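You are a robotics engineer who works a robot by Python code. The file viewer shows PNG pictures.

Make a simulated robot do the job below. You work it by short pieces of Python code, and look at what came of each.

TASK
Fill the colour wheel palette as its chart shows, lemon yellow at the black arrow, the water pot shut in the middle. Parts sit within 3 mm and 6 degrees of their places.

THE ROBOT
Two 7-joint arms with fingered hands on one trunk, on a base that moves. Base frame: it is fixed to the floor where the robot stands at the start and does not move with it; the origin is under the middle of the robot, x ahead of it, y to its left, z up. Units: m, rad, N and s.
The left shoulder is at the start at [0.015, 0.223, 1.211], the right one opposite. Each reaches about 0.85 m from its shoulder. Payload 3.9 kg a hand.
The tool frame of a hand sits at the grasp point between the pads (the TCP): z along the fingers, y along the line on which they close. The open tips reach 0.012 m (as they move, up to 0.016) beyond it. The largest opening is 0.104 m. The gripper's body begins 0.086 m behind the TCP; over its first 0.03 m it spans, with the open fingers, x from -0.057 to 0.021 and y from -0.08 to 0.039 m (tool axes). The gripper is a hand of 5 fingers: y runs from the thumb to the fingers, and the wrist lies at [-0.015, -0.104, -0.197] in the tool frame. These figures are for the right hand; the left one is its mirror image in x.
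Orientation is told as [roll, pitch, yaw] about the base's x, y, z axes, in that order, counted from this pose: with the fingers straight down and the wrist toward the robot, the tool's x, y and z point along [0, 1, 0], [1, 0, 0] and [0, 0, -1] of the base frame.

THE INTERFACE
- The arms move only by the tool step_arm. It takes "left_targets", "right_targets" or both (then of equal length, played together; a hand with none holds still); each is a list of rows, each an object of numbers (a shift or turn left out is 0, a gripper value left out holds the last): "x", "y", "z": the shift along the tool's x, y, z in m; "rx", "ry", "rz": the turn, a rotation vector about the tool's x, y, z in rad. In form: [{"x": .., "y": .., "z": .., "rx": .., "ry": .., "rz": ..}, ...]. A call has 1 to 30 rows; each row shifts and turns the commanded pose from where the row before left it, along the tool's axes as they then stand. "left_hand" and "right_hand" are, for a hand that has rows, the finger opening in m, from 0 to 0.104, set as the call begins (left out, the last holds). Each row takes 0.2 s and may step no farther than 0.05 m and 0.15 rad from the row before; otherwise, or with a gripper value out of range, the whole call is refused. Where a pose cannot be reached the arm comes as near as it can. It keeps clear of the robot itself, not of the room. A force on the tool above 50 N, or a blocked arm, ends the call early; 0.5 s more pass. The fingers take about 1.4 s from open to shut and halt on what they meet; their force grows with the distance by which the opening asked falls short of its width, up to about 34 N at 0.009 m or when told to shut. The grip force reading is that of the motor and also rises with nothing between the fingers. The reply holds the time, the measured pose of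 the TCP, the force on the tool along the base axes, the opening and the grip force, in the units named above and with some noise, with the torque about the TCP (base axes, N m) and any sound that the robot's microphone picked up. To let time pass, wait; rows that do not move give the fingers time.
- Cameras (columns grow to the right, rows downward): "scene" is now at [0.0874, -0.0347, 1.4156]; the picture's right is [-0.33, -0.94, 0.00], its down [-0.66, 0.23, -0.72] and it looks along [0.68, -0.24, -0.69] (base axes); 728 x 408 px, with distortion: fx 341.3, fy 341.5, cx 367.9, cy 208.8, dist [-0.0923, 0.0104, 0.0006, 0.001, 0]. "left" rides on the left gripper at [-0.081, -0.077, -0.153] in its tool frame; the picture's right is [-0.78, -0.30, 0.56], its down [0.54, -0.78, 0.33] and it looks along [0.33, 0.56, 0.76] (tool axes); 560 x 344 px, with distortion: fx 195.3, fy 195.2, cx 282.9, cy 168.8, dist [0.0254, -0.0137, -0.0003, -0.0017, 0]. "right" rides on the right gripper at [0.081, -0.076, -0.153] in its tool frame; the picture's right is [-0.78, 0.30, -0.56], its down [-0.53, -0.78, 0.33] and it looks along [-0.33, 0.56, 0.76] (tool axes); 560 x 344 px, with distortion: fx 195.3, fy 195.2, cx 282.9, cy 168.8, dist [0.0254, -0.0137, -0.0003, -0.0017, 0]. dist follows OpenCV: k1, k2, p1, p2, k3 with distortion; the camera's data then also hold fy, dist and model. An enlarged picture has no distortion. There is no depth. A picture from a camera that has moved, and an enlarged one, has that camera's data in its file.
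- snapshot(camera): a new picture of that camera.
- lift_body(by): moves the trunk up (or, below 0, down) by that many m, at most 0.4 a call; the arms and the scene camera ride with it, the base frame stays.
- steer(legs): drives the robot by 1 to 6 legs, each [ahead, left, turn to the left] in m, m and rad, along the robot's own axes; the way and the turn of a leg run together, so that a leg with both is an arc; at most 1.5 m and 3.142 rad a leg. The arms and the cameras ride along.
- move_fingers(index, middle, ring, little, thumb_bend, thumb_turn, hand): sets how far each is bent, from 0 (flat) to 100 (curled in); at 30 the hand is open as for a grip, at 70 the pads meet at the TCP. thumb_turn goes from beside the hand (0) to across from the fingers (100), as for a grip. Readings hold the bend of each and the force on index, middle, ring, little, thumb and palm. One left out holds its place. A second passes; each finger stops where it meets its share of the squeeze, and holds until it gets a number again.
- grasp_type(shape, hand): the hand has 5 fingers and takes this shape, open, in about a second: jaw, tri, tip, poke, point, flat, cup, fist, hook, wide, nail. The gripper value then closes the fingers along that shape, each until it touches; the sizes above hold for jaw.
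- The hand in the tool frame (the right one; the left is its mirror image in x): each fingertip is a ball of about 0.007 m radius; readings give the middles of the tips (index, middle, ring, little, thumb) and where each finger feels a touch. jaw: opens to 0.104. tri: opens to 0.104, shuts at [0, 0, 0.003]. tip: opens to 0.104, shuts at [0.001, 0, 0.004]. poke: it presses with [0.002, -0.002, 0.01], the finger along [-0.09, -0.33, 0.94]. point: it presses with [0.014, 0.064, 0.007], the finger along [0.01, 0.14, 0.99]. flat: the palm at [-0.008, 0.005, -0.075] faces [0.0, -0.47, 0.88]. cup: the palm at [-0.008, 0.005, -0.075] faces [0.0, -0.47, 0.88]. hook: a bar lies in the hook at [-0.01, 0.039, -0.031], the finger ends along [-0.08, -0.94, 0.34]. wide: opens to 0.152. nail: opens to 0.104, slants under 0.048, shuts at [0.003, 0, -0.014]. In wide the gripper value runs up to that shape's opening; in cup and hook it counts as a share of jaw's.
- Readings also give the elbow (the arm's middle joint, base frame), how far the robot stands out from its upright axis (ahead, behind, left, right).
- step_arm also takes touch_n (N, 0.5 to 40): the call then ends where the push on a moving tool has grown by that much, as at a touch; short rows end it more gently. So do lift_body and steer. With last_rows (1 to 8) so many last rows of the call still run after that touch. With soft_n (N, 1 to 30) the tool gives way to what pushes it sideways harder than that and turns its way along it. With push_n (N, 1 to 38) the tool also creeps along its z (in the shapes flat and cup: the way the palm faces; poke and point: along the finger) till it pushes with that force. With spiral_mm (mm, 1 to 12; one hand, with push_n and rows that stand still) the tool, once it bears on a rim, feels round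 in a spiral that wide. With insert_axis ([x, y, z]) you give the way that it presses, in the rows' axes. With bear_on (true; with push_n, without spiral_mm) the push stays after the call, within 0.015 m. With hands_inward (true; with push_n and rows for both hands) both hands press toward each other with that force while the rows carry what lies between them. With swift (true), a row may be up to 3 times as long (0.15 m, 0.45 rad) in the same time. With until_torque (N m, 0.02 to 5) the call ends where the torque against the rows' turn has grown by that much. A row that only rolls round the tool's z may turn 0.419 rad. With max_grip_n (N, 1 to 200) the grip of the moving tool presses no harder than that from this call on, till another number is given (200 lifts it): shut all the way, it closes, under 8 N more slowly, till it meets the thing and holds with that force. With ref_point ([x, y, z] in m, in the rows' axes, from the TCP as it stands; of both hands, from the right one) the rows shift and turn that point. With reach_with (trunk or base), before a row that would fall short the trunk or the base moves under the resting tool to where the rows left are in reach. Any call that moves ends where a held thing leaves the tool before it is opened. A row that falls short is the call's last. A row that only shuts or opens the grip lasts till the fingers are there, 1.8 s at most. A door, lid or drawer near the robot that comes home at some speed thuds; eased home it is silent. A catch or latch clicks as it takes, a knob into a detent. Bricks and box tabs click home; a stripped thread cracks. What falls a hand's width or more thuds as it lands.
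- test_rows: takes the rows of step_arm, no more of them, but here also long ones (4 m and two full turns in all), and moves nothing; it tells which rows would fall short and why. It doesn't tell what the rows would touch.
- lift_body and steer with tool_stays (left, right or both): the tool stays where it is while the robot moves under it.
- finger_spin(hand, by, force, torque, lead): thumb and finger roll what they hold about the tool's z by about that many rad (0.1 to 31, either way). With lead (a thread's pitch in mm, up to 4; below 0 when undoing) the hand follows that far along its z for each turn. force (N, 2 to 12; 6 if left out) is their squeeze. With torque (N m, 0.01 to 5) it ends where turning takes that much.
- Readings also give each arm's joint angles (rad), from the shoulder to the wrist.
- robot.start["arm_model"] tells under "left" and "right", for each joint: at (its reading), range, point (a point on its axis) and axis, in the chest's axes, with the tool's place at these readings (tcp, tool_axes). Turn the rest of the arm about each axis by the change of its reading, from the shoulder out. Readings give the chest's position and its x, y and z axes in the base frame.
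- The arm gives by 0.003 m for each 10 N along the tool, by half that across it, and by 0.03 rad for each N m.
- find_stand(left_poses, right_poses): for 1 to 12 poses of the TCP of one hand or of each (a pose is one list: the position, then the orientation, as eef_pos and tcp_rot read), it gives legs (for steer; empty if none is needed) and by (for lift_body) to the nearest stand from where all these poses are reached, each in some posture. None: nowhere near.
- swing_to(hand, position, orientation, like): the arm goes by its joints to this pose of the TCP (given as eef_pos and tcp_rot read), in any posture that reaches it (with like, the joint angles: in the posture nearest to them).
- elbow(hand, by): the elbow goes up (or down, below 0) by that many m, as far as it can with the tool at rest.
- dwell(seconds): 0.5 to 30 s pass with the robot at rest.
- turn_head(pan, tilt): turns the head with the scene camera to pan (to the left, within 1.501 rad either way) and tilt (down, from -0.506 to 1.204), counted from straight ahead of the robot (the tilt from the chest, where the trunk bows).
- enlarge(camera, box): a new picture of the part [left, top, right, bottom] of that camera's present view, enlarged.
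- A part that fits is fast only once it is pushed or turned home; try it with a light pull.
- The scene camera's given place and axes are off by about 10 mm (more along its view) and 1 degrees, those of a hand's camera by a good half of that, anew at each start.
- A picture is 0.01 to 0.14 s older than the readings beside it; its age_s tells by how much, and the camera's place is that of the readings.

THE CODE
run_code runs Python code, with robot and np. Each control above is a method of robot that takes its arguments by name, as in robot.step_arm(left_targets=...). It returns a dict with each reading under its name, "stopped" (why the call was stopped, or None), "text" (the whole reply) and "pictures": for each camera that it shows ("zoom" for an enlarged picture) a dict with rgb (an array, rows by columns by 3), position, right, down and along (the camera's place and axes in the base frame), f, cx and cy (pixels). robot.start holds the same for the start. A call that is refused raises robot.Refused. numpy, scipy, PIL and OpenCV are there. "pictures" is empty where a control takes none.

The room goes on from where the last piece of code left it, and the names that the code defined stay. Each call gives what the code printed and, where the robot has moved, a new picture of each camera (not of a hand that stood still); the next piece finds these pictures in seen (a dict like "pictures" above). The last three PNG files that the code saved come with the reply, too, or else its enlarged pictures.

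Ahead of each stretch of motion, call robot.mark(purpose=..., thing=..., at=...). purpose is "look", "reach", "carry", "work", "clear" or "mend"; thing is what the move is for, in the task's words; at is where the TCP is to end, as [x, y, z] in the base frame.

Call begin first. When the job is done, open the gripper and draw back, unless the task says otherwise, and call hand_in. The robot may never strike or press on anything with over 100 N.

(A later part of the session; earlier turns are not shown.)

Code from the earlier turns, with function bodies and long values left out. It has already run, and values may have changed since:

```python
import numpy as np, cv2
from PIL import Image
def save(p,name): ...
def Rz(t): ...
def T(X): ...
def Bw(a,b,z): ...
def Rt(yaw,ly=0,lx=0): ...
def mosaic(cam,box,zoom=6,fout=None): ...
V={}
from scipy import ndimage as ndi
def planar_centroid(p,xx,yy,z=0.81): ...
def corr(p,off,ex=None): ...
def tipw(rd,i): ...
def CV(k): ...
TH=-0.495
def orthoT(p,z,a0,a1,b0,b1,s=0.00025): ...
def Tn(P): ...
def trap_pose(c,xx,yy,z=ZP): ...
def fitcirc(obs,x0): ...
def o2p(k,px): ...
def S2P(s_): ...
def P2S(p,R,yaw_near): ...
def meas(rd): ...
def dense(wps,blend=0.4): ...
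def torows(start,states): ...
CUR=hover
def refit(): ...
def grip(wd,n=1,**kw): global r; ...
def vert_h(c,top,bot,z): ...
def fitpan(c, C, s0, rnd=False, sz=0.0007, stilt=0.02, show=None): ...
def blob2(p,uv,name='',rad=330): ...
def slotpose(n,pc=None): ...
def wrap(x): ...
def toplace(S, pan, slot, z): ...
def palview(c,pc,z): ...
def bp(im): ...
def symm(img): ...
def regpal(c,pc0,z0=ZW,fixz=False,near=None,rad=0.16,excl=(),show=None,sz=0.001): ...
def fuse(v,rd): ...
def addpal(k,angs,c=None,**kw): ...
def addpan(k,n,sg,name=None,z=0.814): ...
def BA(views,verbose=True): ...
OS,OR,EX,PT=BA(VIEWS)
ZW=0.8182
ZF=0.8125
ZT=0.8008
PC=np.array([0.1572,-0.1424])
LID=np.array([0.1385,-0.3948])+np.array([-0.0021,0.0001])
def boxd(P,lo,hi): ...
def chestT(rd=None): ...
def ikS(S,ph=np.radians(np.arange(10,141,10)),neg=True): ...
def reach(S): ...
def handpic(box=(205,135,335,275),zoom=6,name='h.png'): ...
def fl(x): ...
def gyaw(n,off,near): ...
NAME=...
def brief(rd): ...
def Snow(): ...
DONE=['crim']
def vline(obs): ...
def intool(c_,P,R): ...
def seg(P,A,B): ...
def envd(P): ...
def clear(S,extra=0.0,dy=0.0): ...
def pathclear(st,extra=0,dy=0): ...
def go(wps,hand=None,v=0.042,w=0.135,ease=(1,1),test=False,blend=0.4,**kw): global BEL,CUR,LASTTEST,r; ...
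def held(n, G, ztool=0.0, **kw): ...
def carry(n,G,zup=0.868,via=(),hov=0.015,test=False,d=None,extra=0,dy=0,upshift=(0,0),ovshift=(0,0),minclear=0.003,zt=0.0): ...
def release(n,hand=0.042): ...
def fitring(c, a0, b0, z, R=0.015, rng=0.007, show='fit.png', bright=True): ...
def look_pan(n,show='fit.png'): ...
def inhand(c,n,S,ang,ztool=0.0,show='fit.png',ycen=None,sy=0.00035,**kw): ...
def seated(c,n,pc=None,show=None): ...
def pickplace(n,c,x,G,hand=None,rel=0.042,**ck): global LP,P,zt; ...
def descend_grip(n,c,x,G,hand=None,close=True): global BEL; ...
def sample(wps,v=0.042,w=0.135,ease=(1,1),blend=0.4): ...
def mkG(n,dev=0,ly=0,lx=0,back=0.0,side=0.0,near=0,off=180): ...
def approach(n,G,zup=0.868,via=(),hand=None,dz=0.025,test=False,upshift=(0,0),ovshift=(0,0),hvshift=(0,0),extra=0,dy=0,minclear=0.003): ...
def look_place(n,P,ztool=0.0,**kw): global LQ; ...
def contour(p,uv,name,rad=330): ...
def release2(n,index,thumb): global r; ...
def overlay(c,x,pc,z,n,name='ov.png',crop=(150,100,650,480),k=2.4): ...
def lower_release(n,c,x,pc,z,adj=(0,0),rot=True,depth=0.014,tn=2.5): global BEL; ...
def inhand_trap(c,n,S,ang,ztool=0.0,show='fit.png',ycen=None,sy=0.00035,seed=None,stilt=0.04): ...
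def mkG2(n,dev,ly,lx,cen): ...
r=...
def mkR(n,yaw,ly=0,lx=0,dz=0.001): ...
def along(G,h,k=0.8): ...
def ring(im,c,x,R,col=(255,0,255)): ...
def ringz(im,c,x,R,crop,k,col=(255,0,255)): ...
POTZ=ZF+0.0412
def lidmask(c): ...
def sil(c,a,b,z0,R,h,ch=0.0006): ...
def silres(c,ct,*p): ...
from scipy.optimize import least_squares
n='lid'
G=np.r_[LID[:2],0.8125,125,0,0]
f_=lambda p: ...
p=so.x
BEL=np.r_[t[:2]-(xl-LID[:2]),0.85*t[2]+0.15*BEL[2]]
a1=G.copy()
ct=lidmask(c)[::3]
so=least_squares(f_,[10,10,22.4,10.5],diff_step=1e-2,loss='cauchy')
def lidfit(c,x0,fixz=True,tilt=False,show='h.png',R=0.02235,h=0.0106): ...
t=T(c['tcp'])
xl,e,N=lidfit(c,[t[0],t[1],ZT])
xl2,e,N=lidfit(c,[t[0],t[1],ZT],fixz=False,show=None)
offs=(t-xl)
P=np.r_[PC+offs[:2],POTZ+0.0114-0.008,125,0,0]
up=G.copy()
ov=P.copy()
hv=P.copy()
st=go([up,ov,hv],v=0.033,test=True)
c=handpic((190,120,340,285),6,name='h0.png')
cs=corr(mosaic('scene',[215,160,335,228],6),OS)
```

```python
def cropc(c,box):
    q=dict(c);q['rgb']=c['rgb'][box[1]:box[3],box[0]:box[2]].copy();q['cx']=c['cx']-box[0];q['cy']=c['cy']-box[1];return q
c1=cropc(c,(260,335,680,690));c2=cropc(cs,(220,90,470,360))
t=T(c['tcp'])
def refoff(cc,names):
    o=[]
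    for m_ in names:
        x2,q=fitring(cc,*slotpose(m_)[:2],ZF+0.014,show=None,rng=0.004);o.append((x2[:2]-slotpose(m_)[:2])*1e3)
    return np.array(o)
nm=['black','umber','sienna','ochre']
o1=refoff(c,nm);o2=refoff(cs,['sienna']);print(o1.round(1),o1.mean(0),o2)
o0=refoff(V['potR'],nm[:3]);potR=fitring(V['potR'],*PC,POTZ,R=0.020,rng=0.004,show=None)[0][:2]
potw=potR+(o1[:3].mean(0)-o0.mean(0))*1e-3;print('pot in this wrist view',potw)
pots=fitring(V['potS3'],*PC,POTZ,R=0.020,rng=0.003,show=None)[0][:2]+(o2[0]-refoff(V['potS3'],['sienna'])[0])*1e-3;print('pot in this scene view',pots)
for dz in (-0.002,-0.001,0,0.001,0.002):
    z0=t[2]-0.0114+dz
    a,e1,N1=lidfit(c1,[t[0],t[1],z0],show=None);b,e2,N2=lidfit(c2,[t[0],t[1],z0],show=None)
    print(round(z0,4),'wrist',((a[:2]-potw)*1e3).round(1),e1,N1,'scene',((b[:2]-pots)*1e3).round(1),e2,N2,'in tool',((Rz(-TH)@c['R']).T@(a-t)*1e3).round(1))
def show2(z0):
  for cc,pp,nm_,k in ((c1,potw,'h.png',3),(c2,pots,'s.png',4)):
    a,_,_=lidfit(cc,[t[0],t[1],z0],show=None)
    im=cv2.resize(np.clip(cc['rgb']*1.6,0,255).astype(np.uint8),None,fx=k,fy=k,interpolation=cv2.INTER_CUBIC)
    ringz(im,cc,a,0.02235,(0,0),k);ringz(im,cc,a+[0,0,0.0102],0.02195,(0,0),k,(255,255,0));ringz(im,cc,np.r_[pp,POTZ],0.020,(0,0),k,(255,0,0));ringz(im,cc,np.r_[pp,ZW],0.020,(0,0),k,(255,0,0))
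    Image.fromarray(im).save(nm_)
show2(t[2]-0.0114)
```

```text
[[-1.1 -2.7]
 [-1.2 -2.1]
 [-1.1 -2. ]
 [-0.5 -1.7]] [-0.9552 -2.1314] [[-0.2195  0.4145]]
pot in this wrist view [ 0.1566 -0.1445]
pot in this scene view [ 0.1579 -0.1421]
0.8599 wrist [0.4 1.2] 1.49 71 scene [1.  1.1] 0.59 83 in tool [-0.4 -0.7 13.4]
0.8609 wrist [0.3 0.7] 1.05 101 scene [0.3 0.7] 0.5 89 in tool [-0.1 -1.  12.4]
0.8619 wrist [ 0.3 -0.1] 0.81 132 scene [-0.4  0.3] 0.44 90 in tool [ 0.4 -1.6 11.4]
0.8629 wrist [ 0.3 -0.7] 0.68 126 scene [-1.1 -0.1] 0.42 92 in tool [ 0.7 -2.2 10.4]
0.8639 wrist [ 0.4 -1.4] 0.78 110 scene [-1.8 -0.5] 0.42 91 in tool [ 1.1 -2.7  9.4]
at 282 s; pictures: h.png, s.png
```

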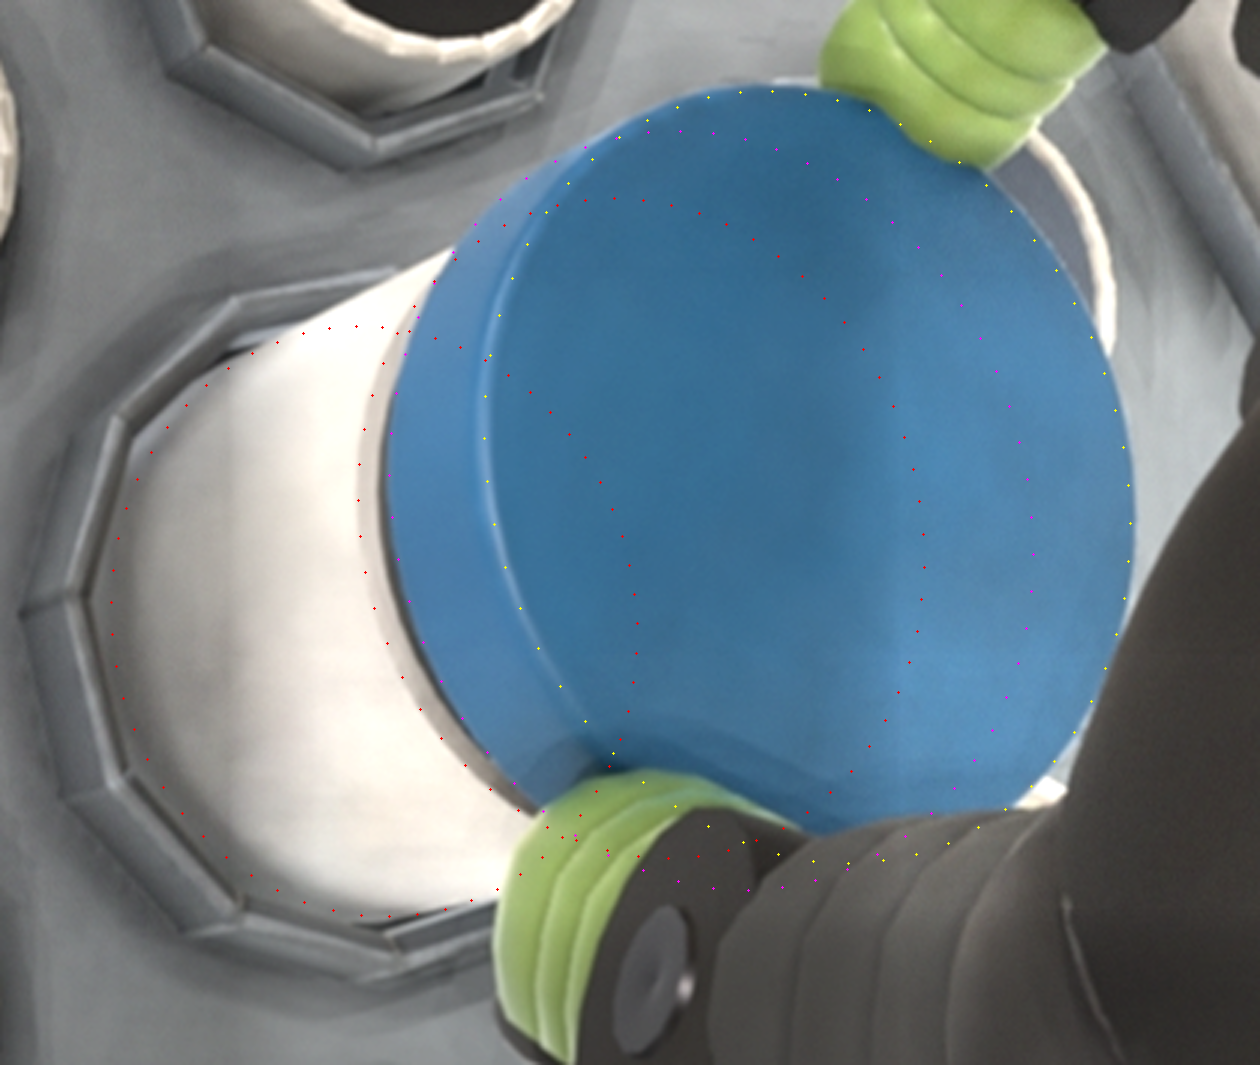

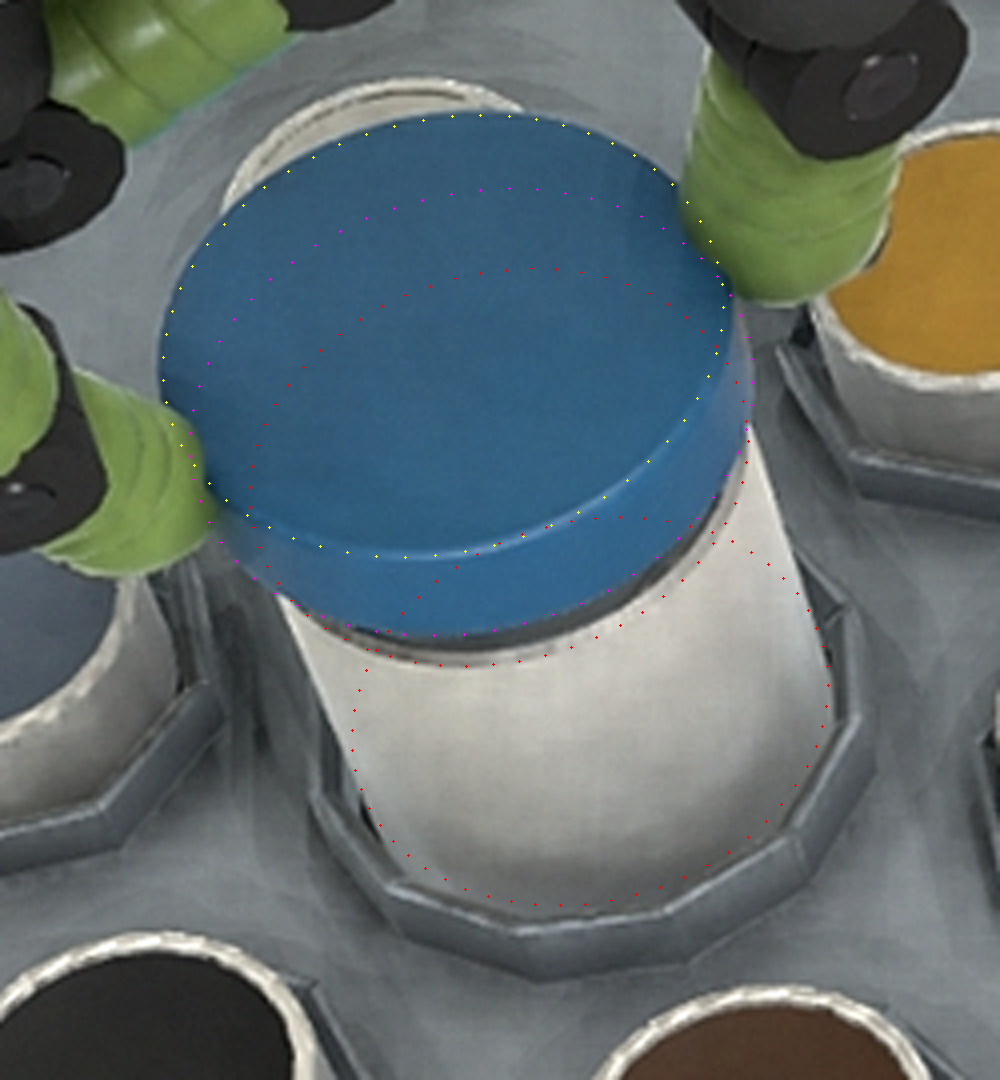

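```python
BEL=t.copy();S=P2S(c['tcp'],c['R'],CUR[3]);print(S)
tg=S.copy();tg[:2]+=(-0.00015,-0.0004);tg[2]=t[2]-0.0178;tg[4:6]=0
a1=tg.copy();a1[2]=t[2]-0.004
go([a1,tg],v=0.003,touch_n=3.5,blend=0.25);print(r['text'][:300])
print('travel mm',(t[2]-T(meas(r)[0])[2])*1e3)
c=handpic((190,120,340,285),6,name='h0.png');V['lid7']=c
cs=corr(mosaic('scene',[215,160,335,228],6),OS);V['lidS2']=cs
c1=cropc(c,(260,335,680,690));c2=cropc(cs,(220,110,480,370))
a,e,N=lidfit(c2,[*pots,0.846],show=None);print(a,e,N)
for z0 in (0.843,0.845,0.847,0.849,0.851,0.853):
    b,e2,N2=lidfit(c2,[*pots,z0],show=None);print(z0,((b[:2]-pots)*1e3).round(1),e2)
Image.fromarray(cv2.resize(np.clip(c2['rgb']*1.6,0,255).astype(np.uint8),None,fx=4,fy=4,interpolation=cv2.INTER_CUBIC)).save('s.png')
```

```text
[  0.1563  -0.1431   0.8733 124.9036  -0.4011  -0.1719]
t 284.9 stop stopped in row 9 (right hand): the force on the tool changed by as muc S [  0.1558  -0.1422   0.8577 124.9614   0.3438   0.1146] F [0.1, 0.1, 2.0] w 0.0384 ff [6.5, 0.1, 0.0, 0.0, 7.0, 0.0] 
  q [1.035, 0.808, -1.239, 1.562, 1.67, -1.018, -0.848] elb [ 0.1838 -0.5153  1.0904] touch [[-0.0011, 0.0208, 0.0045], None, None, None, [-0.0002, -0.0238, 0.0038]]
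time_s: 284.9
left_eef_pos: [0.3382, -0.0312, 0.413]
left_tcp_rot: [-0.191, 0.41, 0.393]
left_ft_force: [-0.5, 0.5, -0.2]
left_torque: [0.01, 0.0, 0.02]
left_grip_width: 0.1037
left_gripper_force: 0.1
left_shape: jaw
left_bend: [30.0, 30.0, 30.0, 30.0, 30.0, 97.0]
left_finger forces: [0.0, 0.1, 0.1,
travel mm 15.649967613458715
[ 0.1575 -0.1418  0.846 ] 0.36 96
0.843 [1.7 1.5] 0.3
0.845 [0.3 0.7] 0.31
0.847 [-1.  -0.1] 0.45
0.849 [-2.4 -0.9] 0.65
0.851 [-3.6 -1.7] 0.91
0.853 [-5.3 -2.6] 1.27
at 285 s; pictures: scene, right, h0.png, s.png
```

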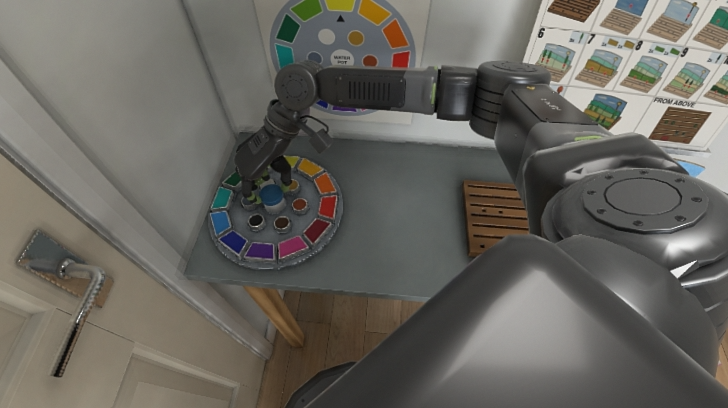

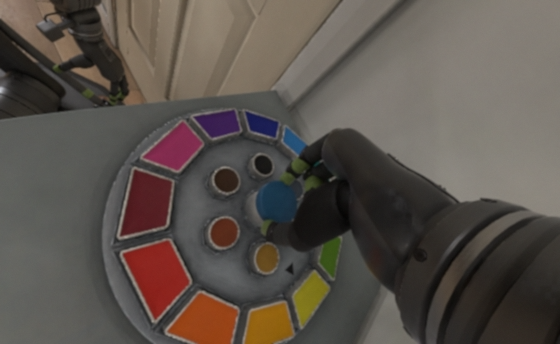

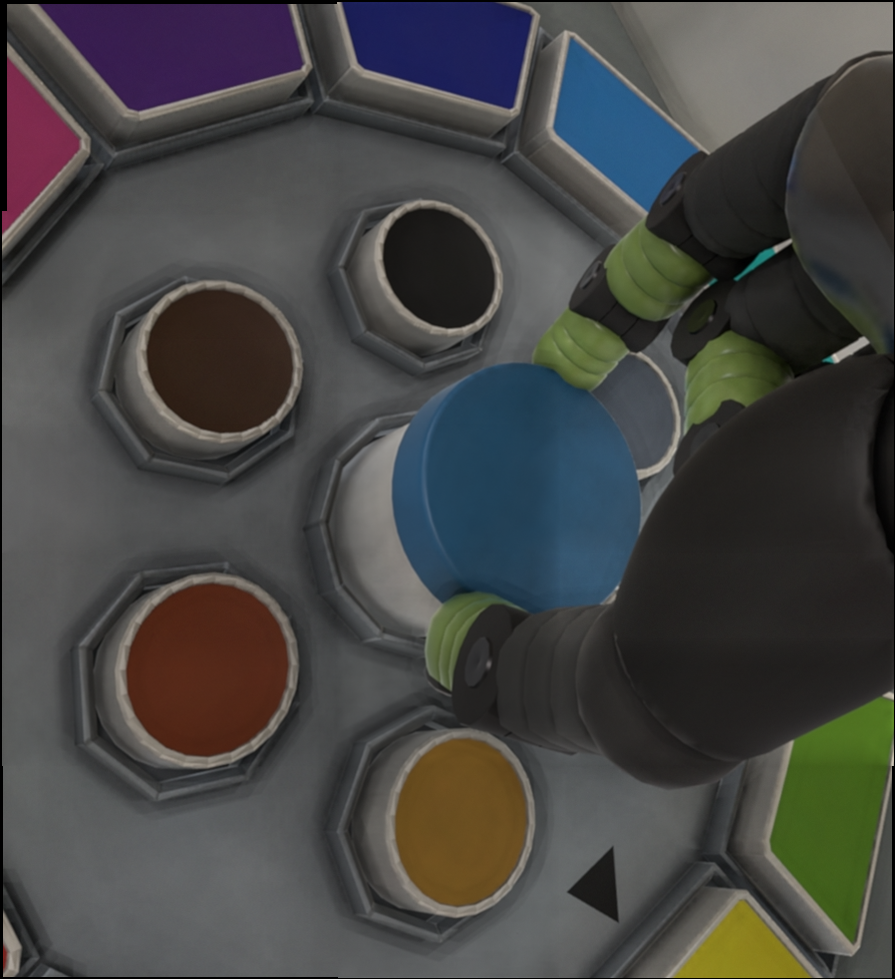

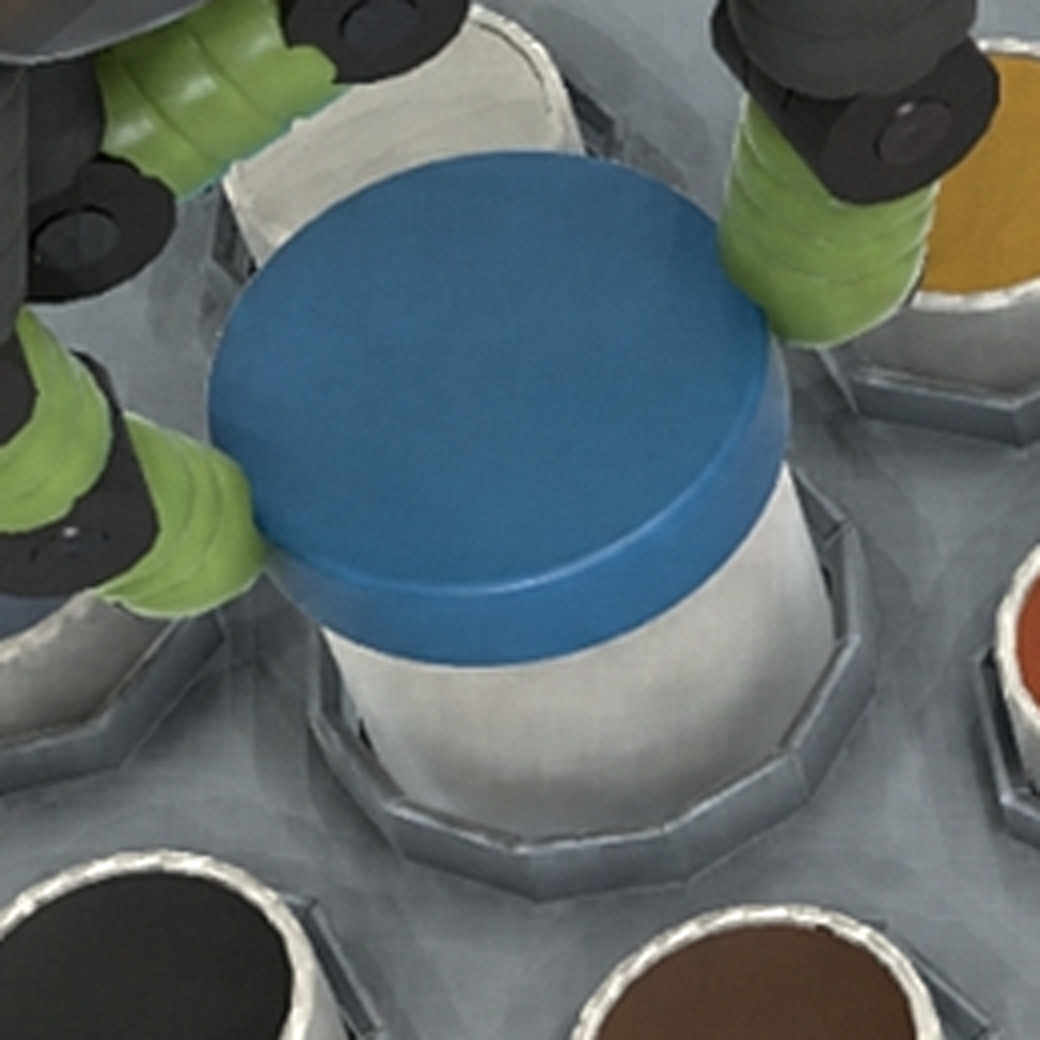

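```python
robot.mark(purpose='work',thing=NAME['lid'],at=fl(meas(r)[0]))
z_before=T(meas(r)[0])[2]
r=robot.step_arm(right_targets=[{'z':0.0}]*6,push_n=10,max_grip_n=12,right_hand=0.0)
brief(r);print([l for l in r['text'].split('\n') if not l.startswith('left_')])
cs=corr(mosaic('scene',[215,160,335,228],6),OS);V['lidS3']=cs;c2=cropc(cs,(220,110,480,370))
for z0 in (0.843,0.845,0.847):
    b,e2,N2=lidfit(c2,[*pots,z0],show=None);print(z0,((b[:2]-pots)*1e3).round(1),e2)
print(refoff(cs,['sienna']),refoff(V['lidS2'],['sienna']),refoff(V['lidS'],['sienna']))
Image.fromarray(cv2.resize(np.clip(c2['rgb']*1.6,0,255).astype(np.uint8),None,fx=4,fy=4,interpolation=cv2.INTER_CUBIC)).save('s.png')
```

```text
t 286.3 stop  S [  0.1546  -0.1435   0.8564 124.9623   0.1146  -0.1146] F [-1.3, -0.9, 10.4] w 0.0375 ff [12.3, 0.1, 0.0, 0.1, 13.4, 0.0] 
  q [1.028, 0.806, -1.237, 1.559, 1.669, -1.011, -0.855] elb [ 0.1835 -0.5146  1.0868] touch [[-0.0028, 0.0214, 0.0049], None, None, None, [-0.0006, -0.0237, 0.0036]]
['time_s: 286.3', 'right_eef_pos: [0.7738, -0.2053, 0.8564]', 'right_tcp_rot: [0.002, -0.002, 1.686]', 'right_ft_force: [-1.3, -0.9, 10.4]', 'right_mean force: [-0.18, -0.54, 6.99]', 'right_torque: [-0.03, -0.03, 0.01]', 'right_grip_width: 0.0375', 'right_gripper_force: 12.1', 'right_shape: tip', 'right_bend: [56.0, 100.0, 100.0, 100.0, 55.0, 100.0]', 'right_finger forces: [12.3, 0.1, 0.0, 0.1, 13.4, 0.0]', 'right_fingertips: [[-0.0009, 0.0251, 0.004], [-0.0086, -0.0018, -0.0593], [-0.0242, -0.005, -0.0647], [-0.0376, -0.0058, -0.0697], [-0.0002, -0.0284, 0.0027]]', 'right_touch: [[-0.0028, 0.0214, 0.0049], -, -, -, [-0.0006, -0.0237, 0.0036]]', 'right_joint angles: [1.028, 0.806, -1.237, 1.559, 1.669, -1.011, -0.855]', 'right_elbow: [0.623, -0.5456, 1.0868]', "right joints allow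 a turn about the tool's z of: [3.316, -2.443]", 'trunk travel left (down, up): [-0.324, 0.067]', 'robot x, y, heading: [0.2851, -0.1796, 0.285]', 'stands out: [0.53, 0.354, 0.294, 0.523]', 'chest position: [0.2578, -0.1877, 1.2101]', 'chest axes: [[0.9599, 0.28, -0.0161], [-0.28, 0.96, 0.0007], [0.0157, 0.0038, 0.9999]]', 'head pan, tilt: [-0.679, 0.97]']
0.843 [1.7 2. ] 0.32
0.845 [0.3 1.2] 0.27
0.847 [-1.1  0.4] 0.33
[[-0.3072  0.4308]] [[-0.2726  0.4456]] [[-0.2195  0.4145]]
at 286 s; pictures: scene, s.png
```

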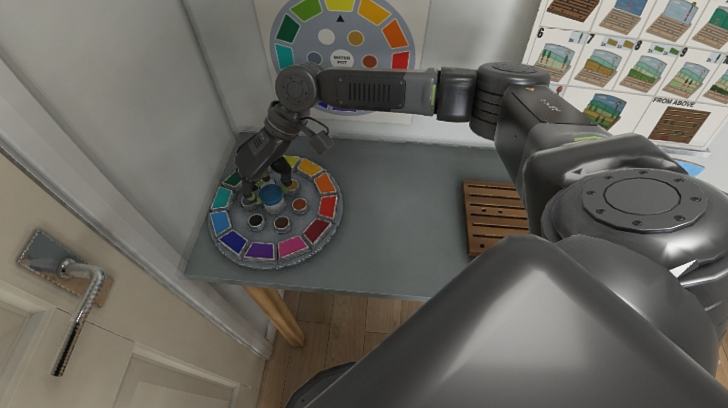

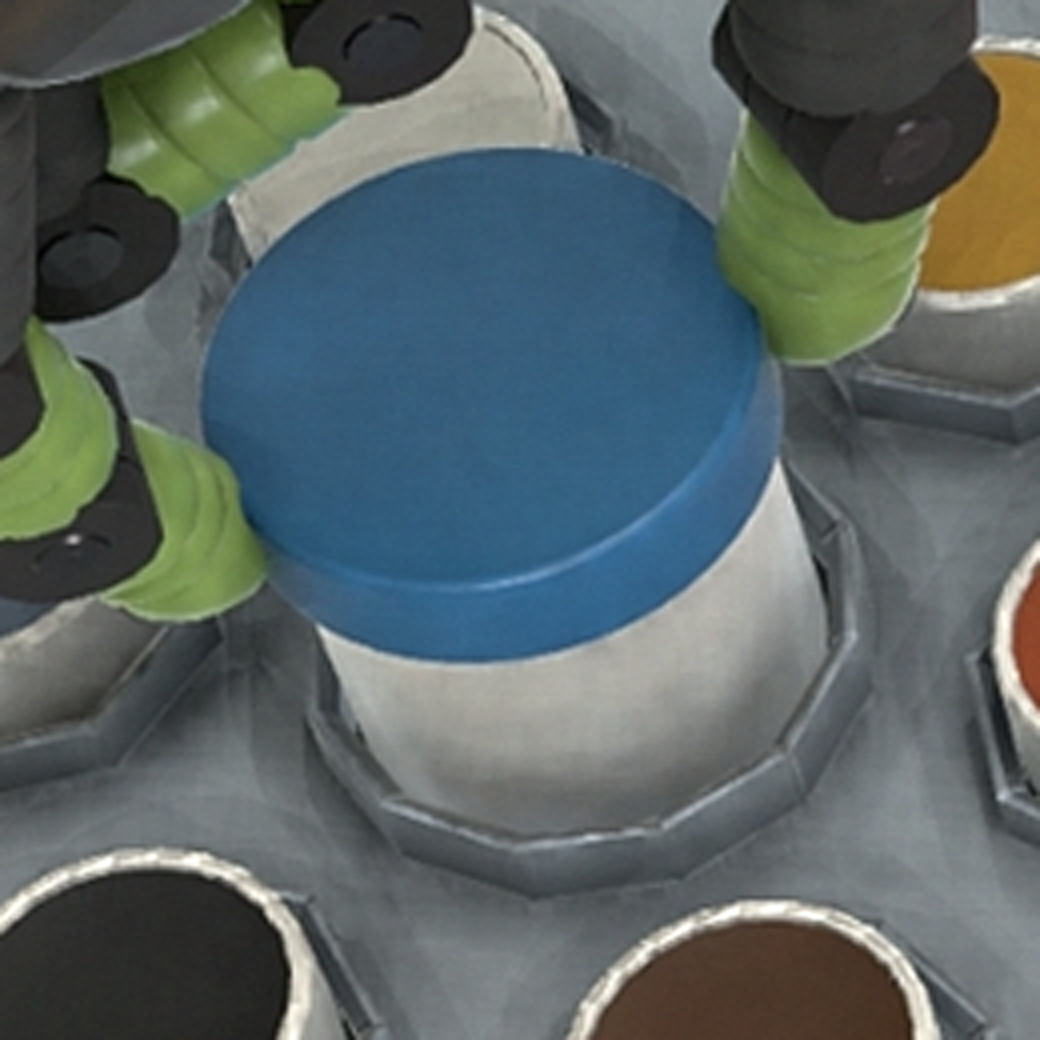

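```python
robot.mark(purpose='clear',thing=NAME['lid'],at=fl(Bw(0.12,-0.33,0.93)))
grip(0.062,max_grip_n=6)
c=handpic((190,120,340,285),6,name=None);V['lid8']=c
cs=corr(mosaic('scene',[215,160,335,228],6),OS);V['lidS4']=cs
c1=cropc(c,(260,335,680,690));c2=cropc(cs,(220,110,480,370))
o1=refoff(c,nm[:3]).mean(0)*1e-3;o2=refoff(cs,['sienna'])[0]*1e-3;print(o1,o2)
for z0 in (0.843,0.844,0.845,0.846,0.847):
    a,e1,N1=lidfit(c1,[*PC,z0],show=None);b,e2,N2=lidfit(c2,[*PC,z0],show=None)
    print(z0,'wrist',((a[:2]-o1-PC)*1e3).round(1),e1,'scene',((b[:2]-o2-PC)*1e3).round(1),e2)
for cc,nm_,k in ((c1,'h.png',3),(c2,'s.png',4)):
    Image.fromarray(cv2.resize(np.clip(cc['rgb']*1.6,0,255).astype(np.uint8),None,fx=k,fy=k,interpolation=cv2.INTER_CUBIC)).save(nm_)
```

```text
t 288.9 stop  S [  0.1562  -0.1408   0.8571 124.9621   0.      -0.1719] F [1.2, 0.4, -0.4] w 0.0634 ff [0.0, 0.0, 0.0, 0.0, 0.0, 0.0] 
  q [1.028, 0.808, -1.234, 1.562, 1.669, -1.012, -0.853] elb [ 0.1841 -0.5165  1.089 ] touch None
   ['heard: snap']
[-0.0002 -0.0013] [-0.0002  0.0004]
0.843 wrist [1.1 3.8] 1.9 scene [3.1 2.1] 0.31
0.844 wrist [1.  2.9] 1.23 scene [2.4 1.7] 0.27
0.845 wrist [1.  1.9] 0.84 scene [1.7 1.3] 0.28
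0.846 wrist [0.9 1.2] 0.39 scene [1.  0.9] 0.37
0.847 wrist [0.8 0.6] 0.91 scene [0.4 0.5] 0.41
at 289 s; pictures: scene, right, h.png, s.png
```

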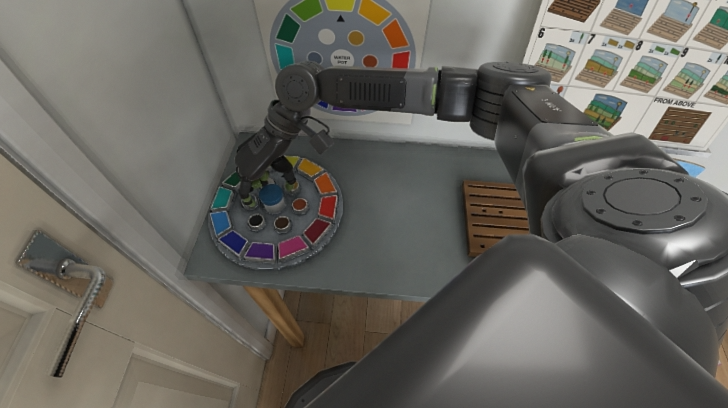

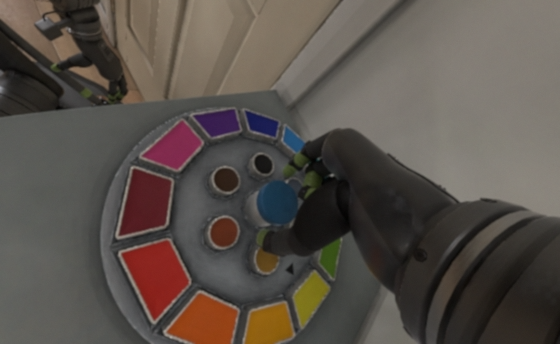

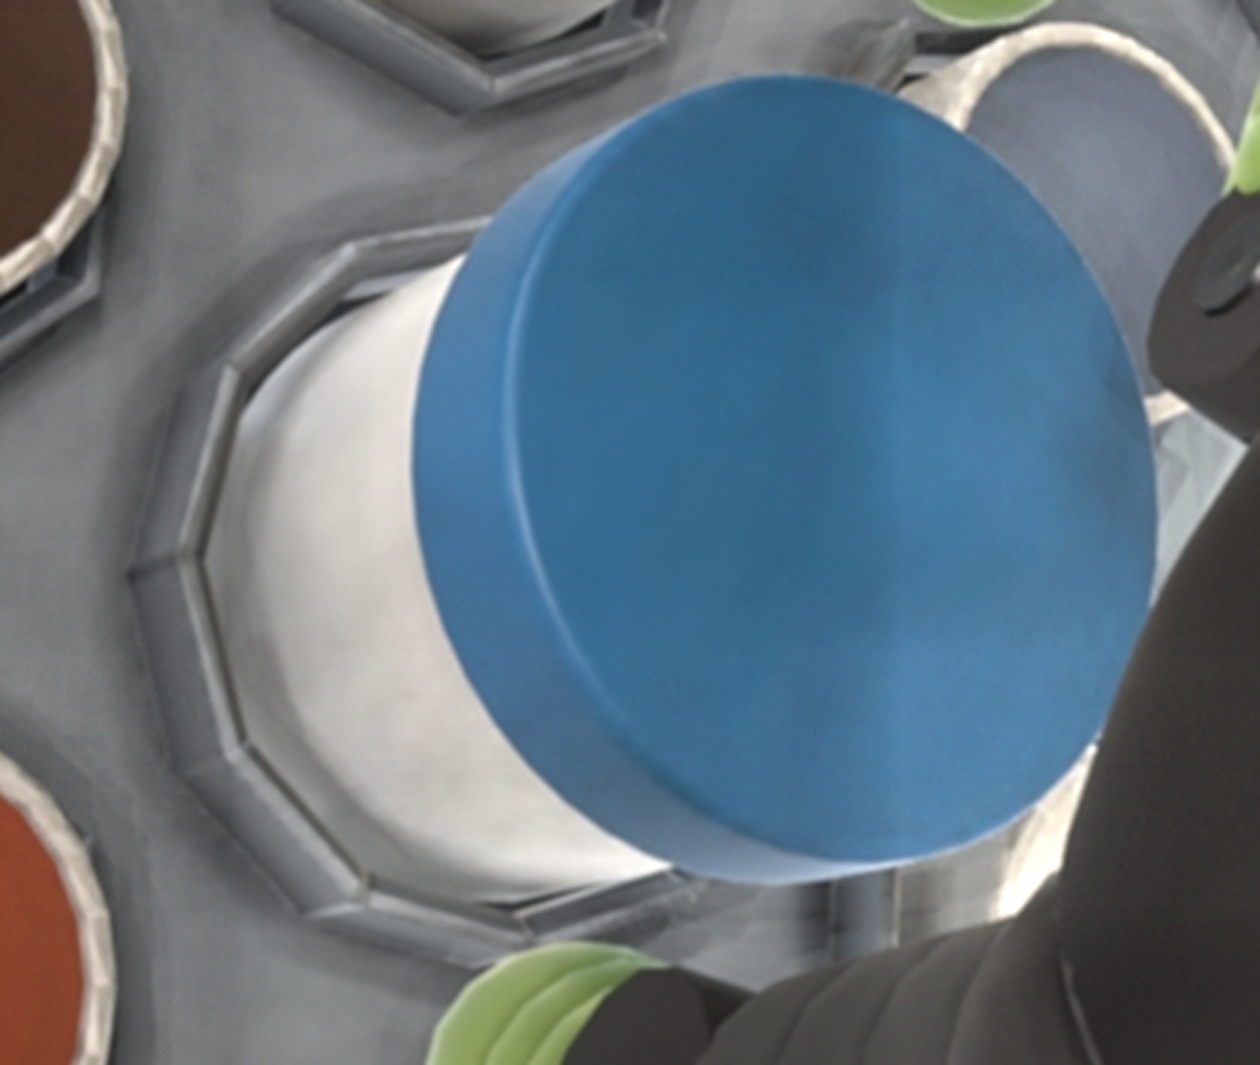

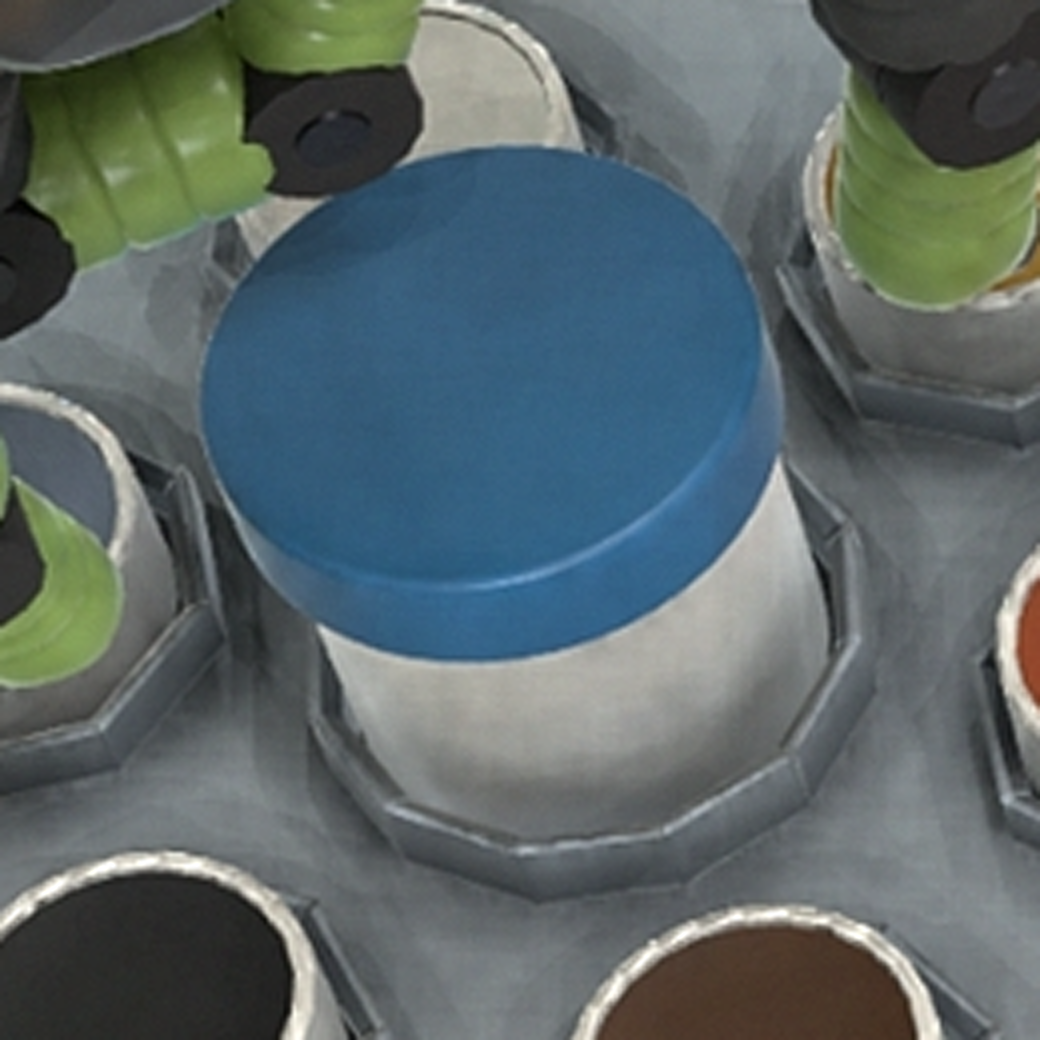

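```python
POTZ=0.857;BEL=None
S=P2S(*meas(r),CUR[3]);up=S.copy();up[2]=0.905;end=np.array([0.12,-0.37,0.935,125,0,0])
st=go([up,end],test=True);print([clear(s_,0.015) for s_ in st])
assert LASTTEST.startswith('every')
robot.mark(purpose='clear',thing='palette',at=fl(Bw(*end[:3])))
go([up,end],hand=0.08)
cs=corr(mosaic('scene',[200,140,350,270],6),OS);save(cs,'s.png')
for m_ in DONE:
    try: seated(cs,m_)
    except Exception as e: print(m_,'err',e)
ch=robot.enlarge(camera='scene',box=[240,0,450,125])['pictures']['zoom'];save(ch,'chart.png')
```

```text
9 every row is in reach
[(0.0154, 'ttip/pot'), (0.0335, 'ttip/pot'), (0.0431, 'itip/pot'), (0.0559, 'itip/pot'), (0.0826, 'itip/pot'), (0.1162, 'itip/pot'), (0.1281, 'wrist/back'), (0.1322, 'wrist/back'), (0.1269, 'wrist/card')]
!! far from belief [ 0.12  -0.37   0.935] [ 0.1183 -0.3718  0.9292]
t 291.3 stop  S [  0.1183  -0.3718   0.9292 124.905   -0.0573   0.1719] F [0.2, 0.8, -0.7] w 0.0805 ff [0.0, 0.0, 0.0, 0.0, 0.1, 0.0] 
  q [0.831, 1.607, -1.126, 2.185, 1.981, -0.906, -1.065] elb [ 0.1156 -0.7298  1.2125] touch None
crim radial/tang mm [ 0.  -0.1] deg -0.0 z 0.8265 tilt [ 0.014 -0.003] edge 0.24 rms 0.07 341
red radial/tang mm [-0.5  0.2] deg -0.0 z 0.8265 tilt [0.005 0.002] edge 0.22 rms 0.09 378
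lblue radial/tang mm [ 0.6 -0.1] deg 0.2 z 0.8265 tilt [0.    0.001] edge 0.25 rms 0.08 383
teal radial/tang mm [ 0.7 -0. ] deg 0.0 z 0.8265 tilt [-0.004 -0.001] edge 0.17 rms 0.09 370
white off mm [0.1 0.3] score 41.1
blue radial/tang mm [ 0.2 -0.8] deg 0.1 z 0.8265 tilt [-0.001  0.001] edge 0.23 rms 0.07 359
dgreen radial/tang mm [ 1.1 -0.6] deg -0.4 z 0.8265 tilt [-0.008  0.011] edge 0.24 rms 0.09 308
black off mm [-0.  -0.2] score 48.3
ochre off mm [0.5 0.7] score 43.4
purple radial/tang mm [-0.4  0.3] deg 0.3 z 0.8265 tilt [-0.01  -0.002] edge 0.21 rms 0.08 445
pink radial/tang mm [-0.5  0.4] deg -0.1 z 0.8266 tilt [-0.004 -0.01 ] edge 0.34 rms 0.08 420
orange radial/tang mm [-0.2  0.5] deg 0.1 z 0.8265 tilt [-0.    -0.004] edge 0.28 rms 0.09 329
umber off mm [-0.3  0.3] score 50.5
yellow radial/tang mm [0.3 0.2] deg 0.5 z 0.8266 tilt [0.01  0.009] edge 0.3 rms 0.11 350
amber radial/tang mm [0.5 1.1] deg -0.4 z 0.8265 tilt [ 0.004 -0.   ] edge 0.26 rms 0.1 308
sienna off mm [-0.3  0.3] score 46.8
lgreen radial/tang mm [0.5 0.3] deg 0.1 z 0.8266 tilt [-0.004  0.019] edge 0.4 rms 0.11 342
grey off mm [0.2 0.5] score 45.3
at 291 s; pictures: scene, right, s.png, chart.png
```

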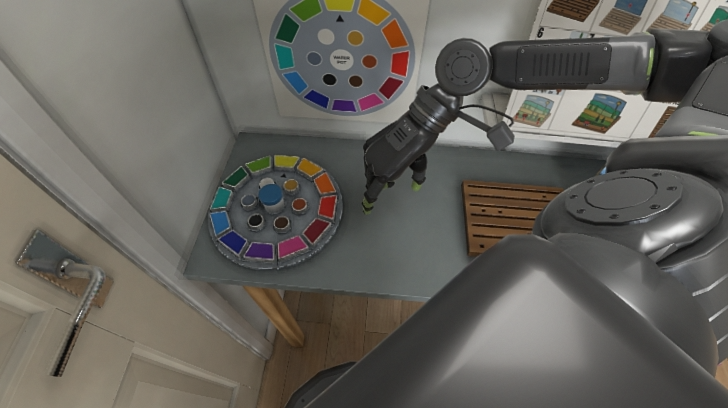

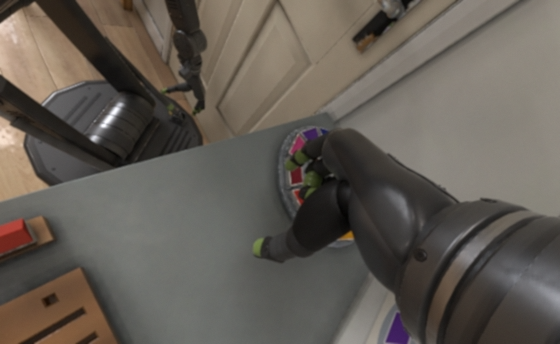

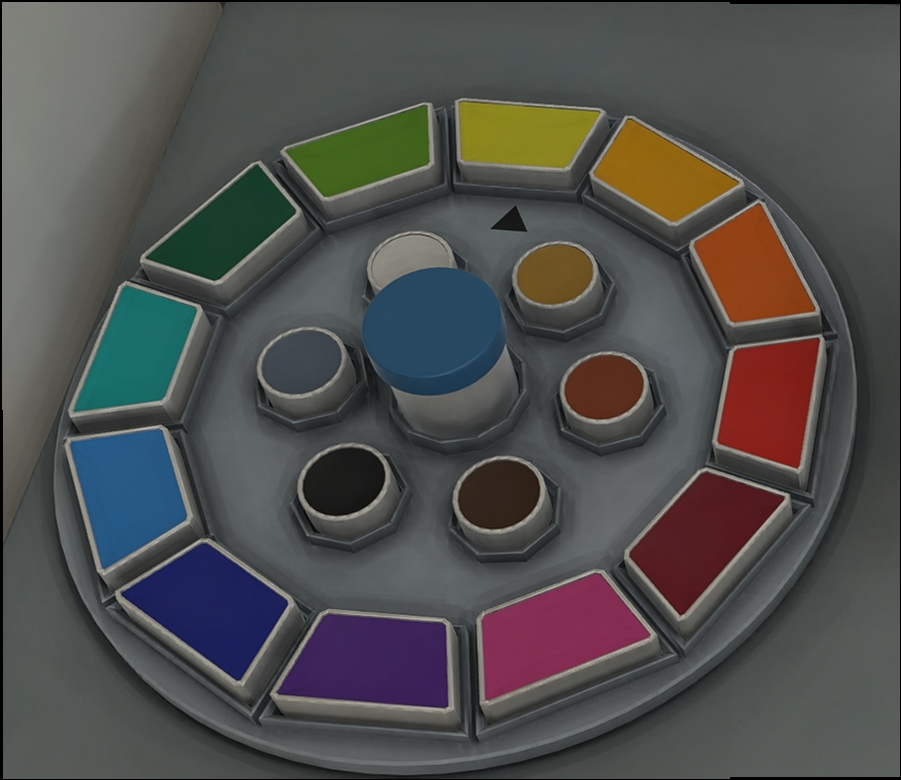

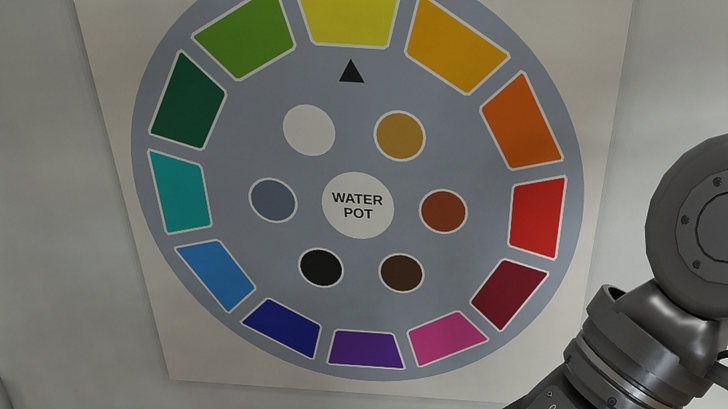

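Request:
hand_in()

```text
Handed in.
```

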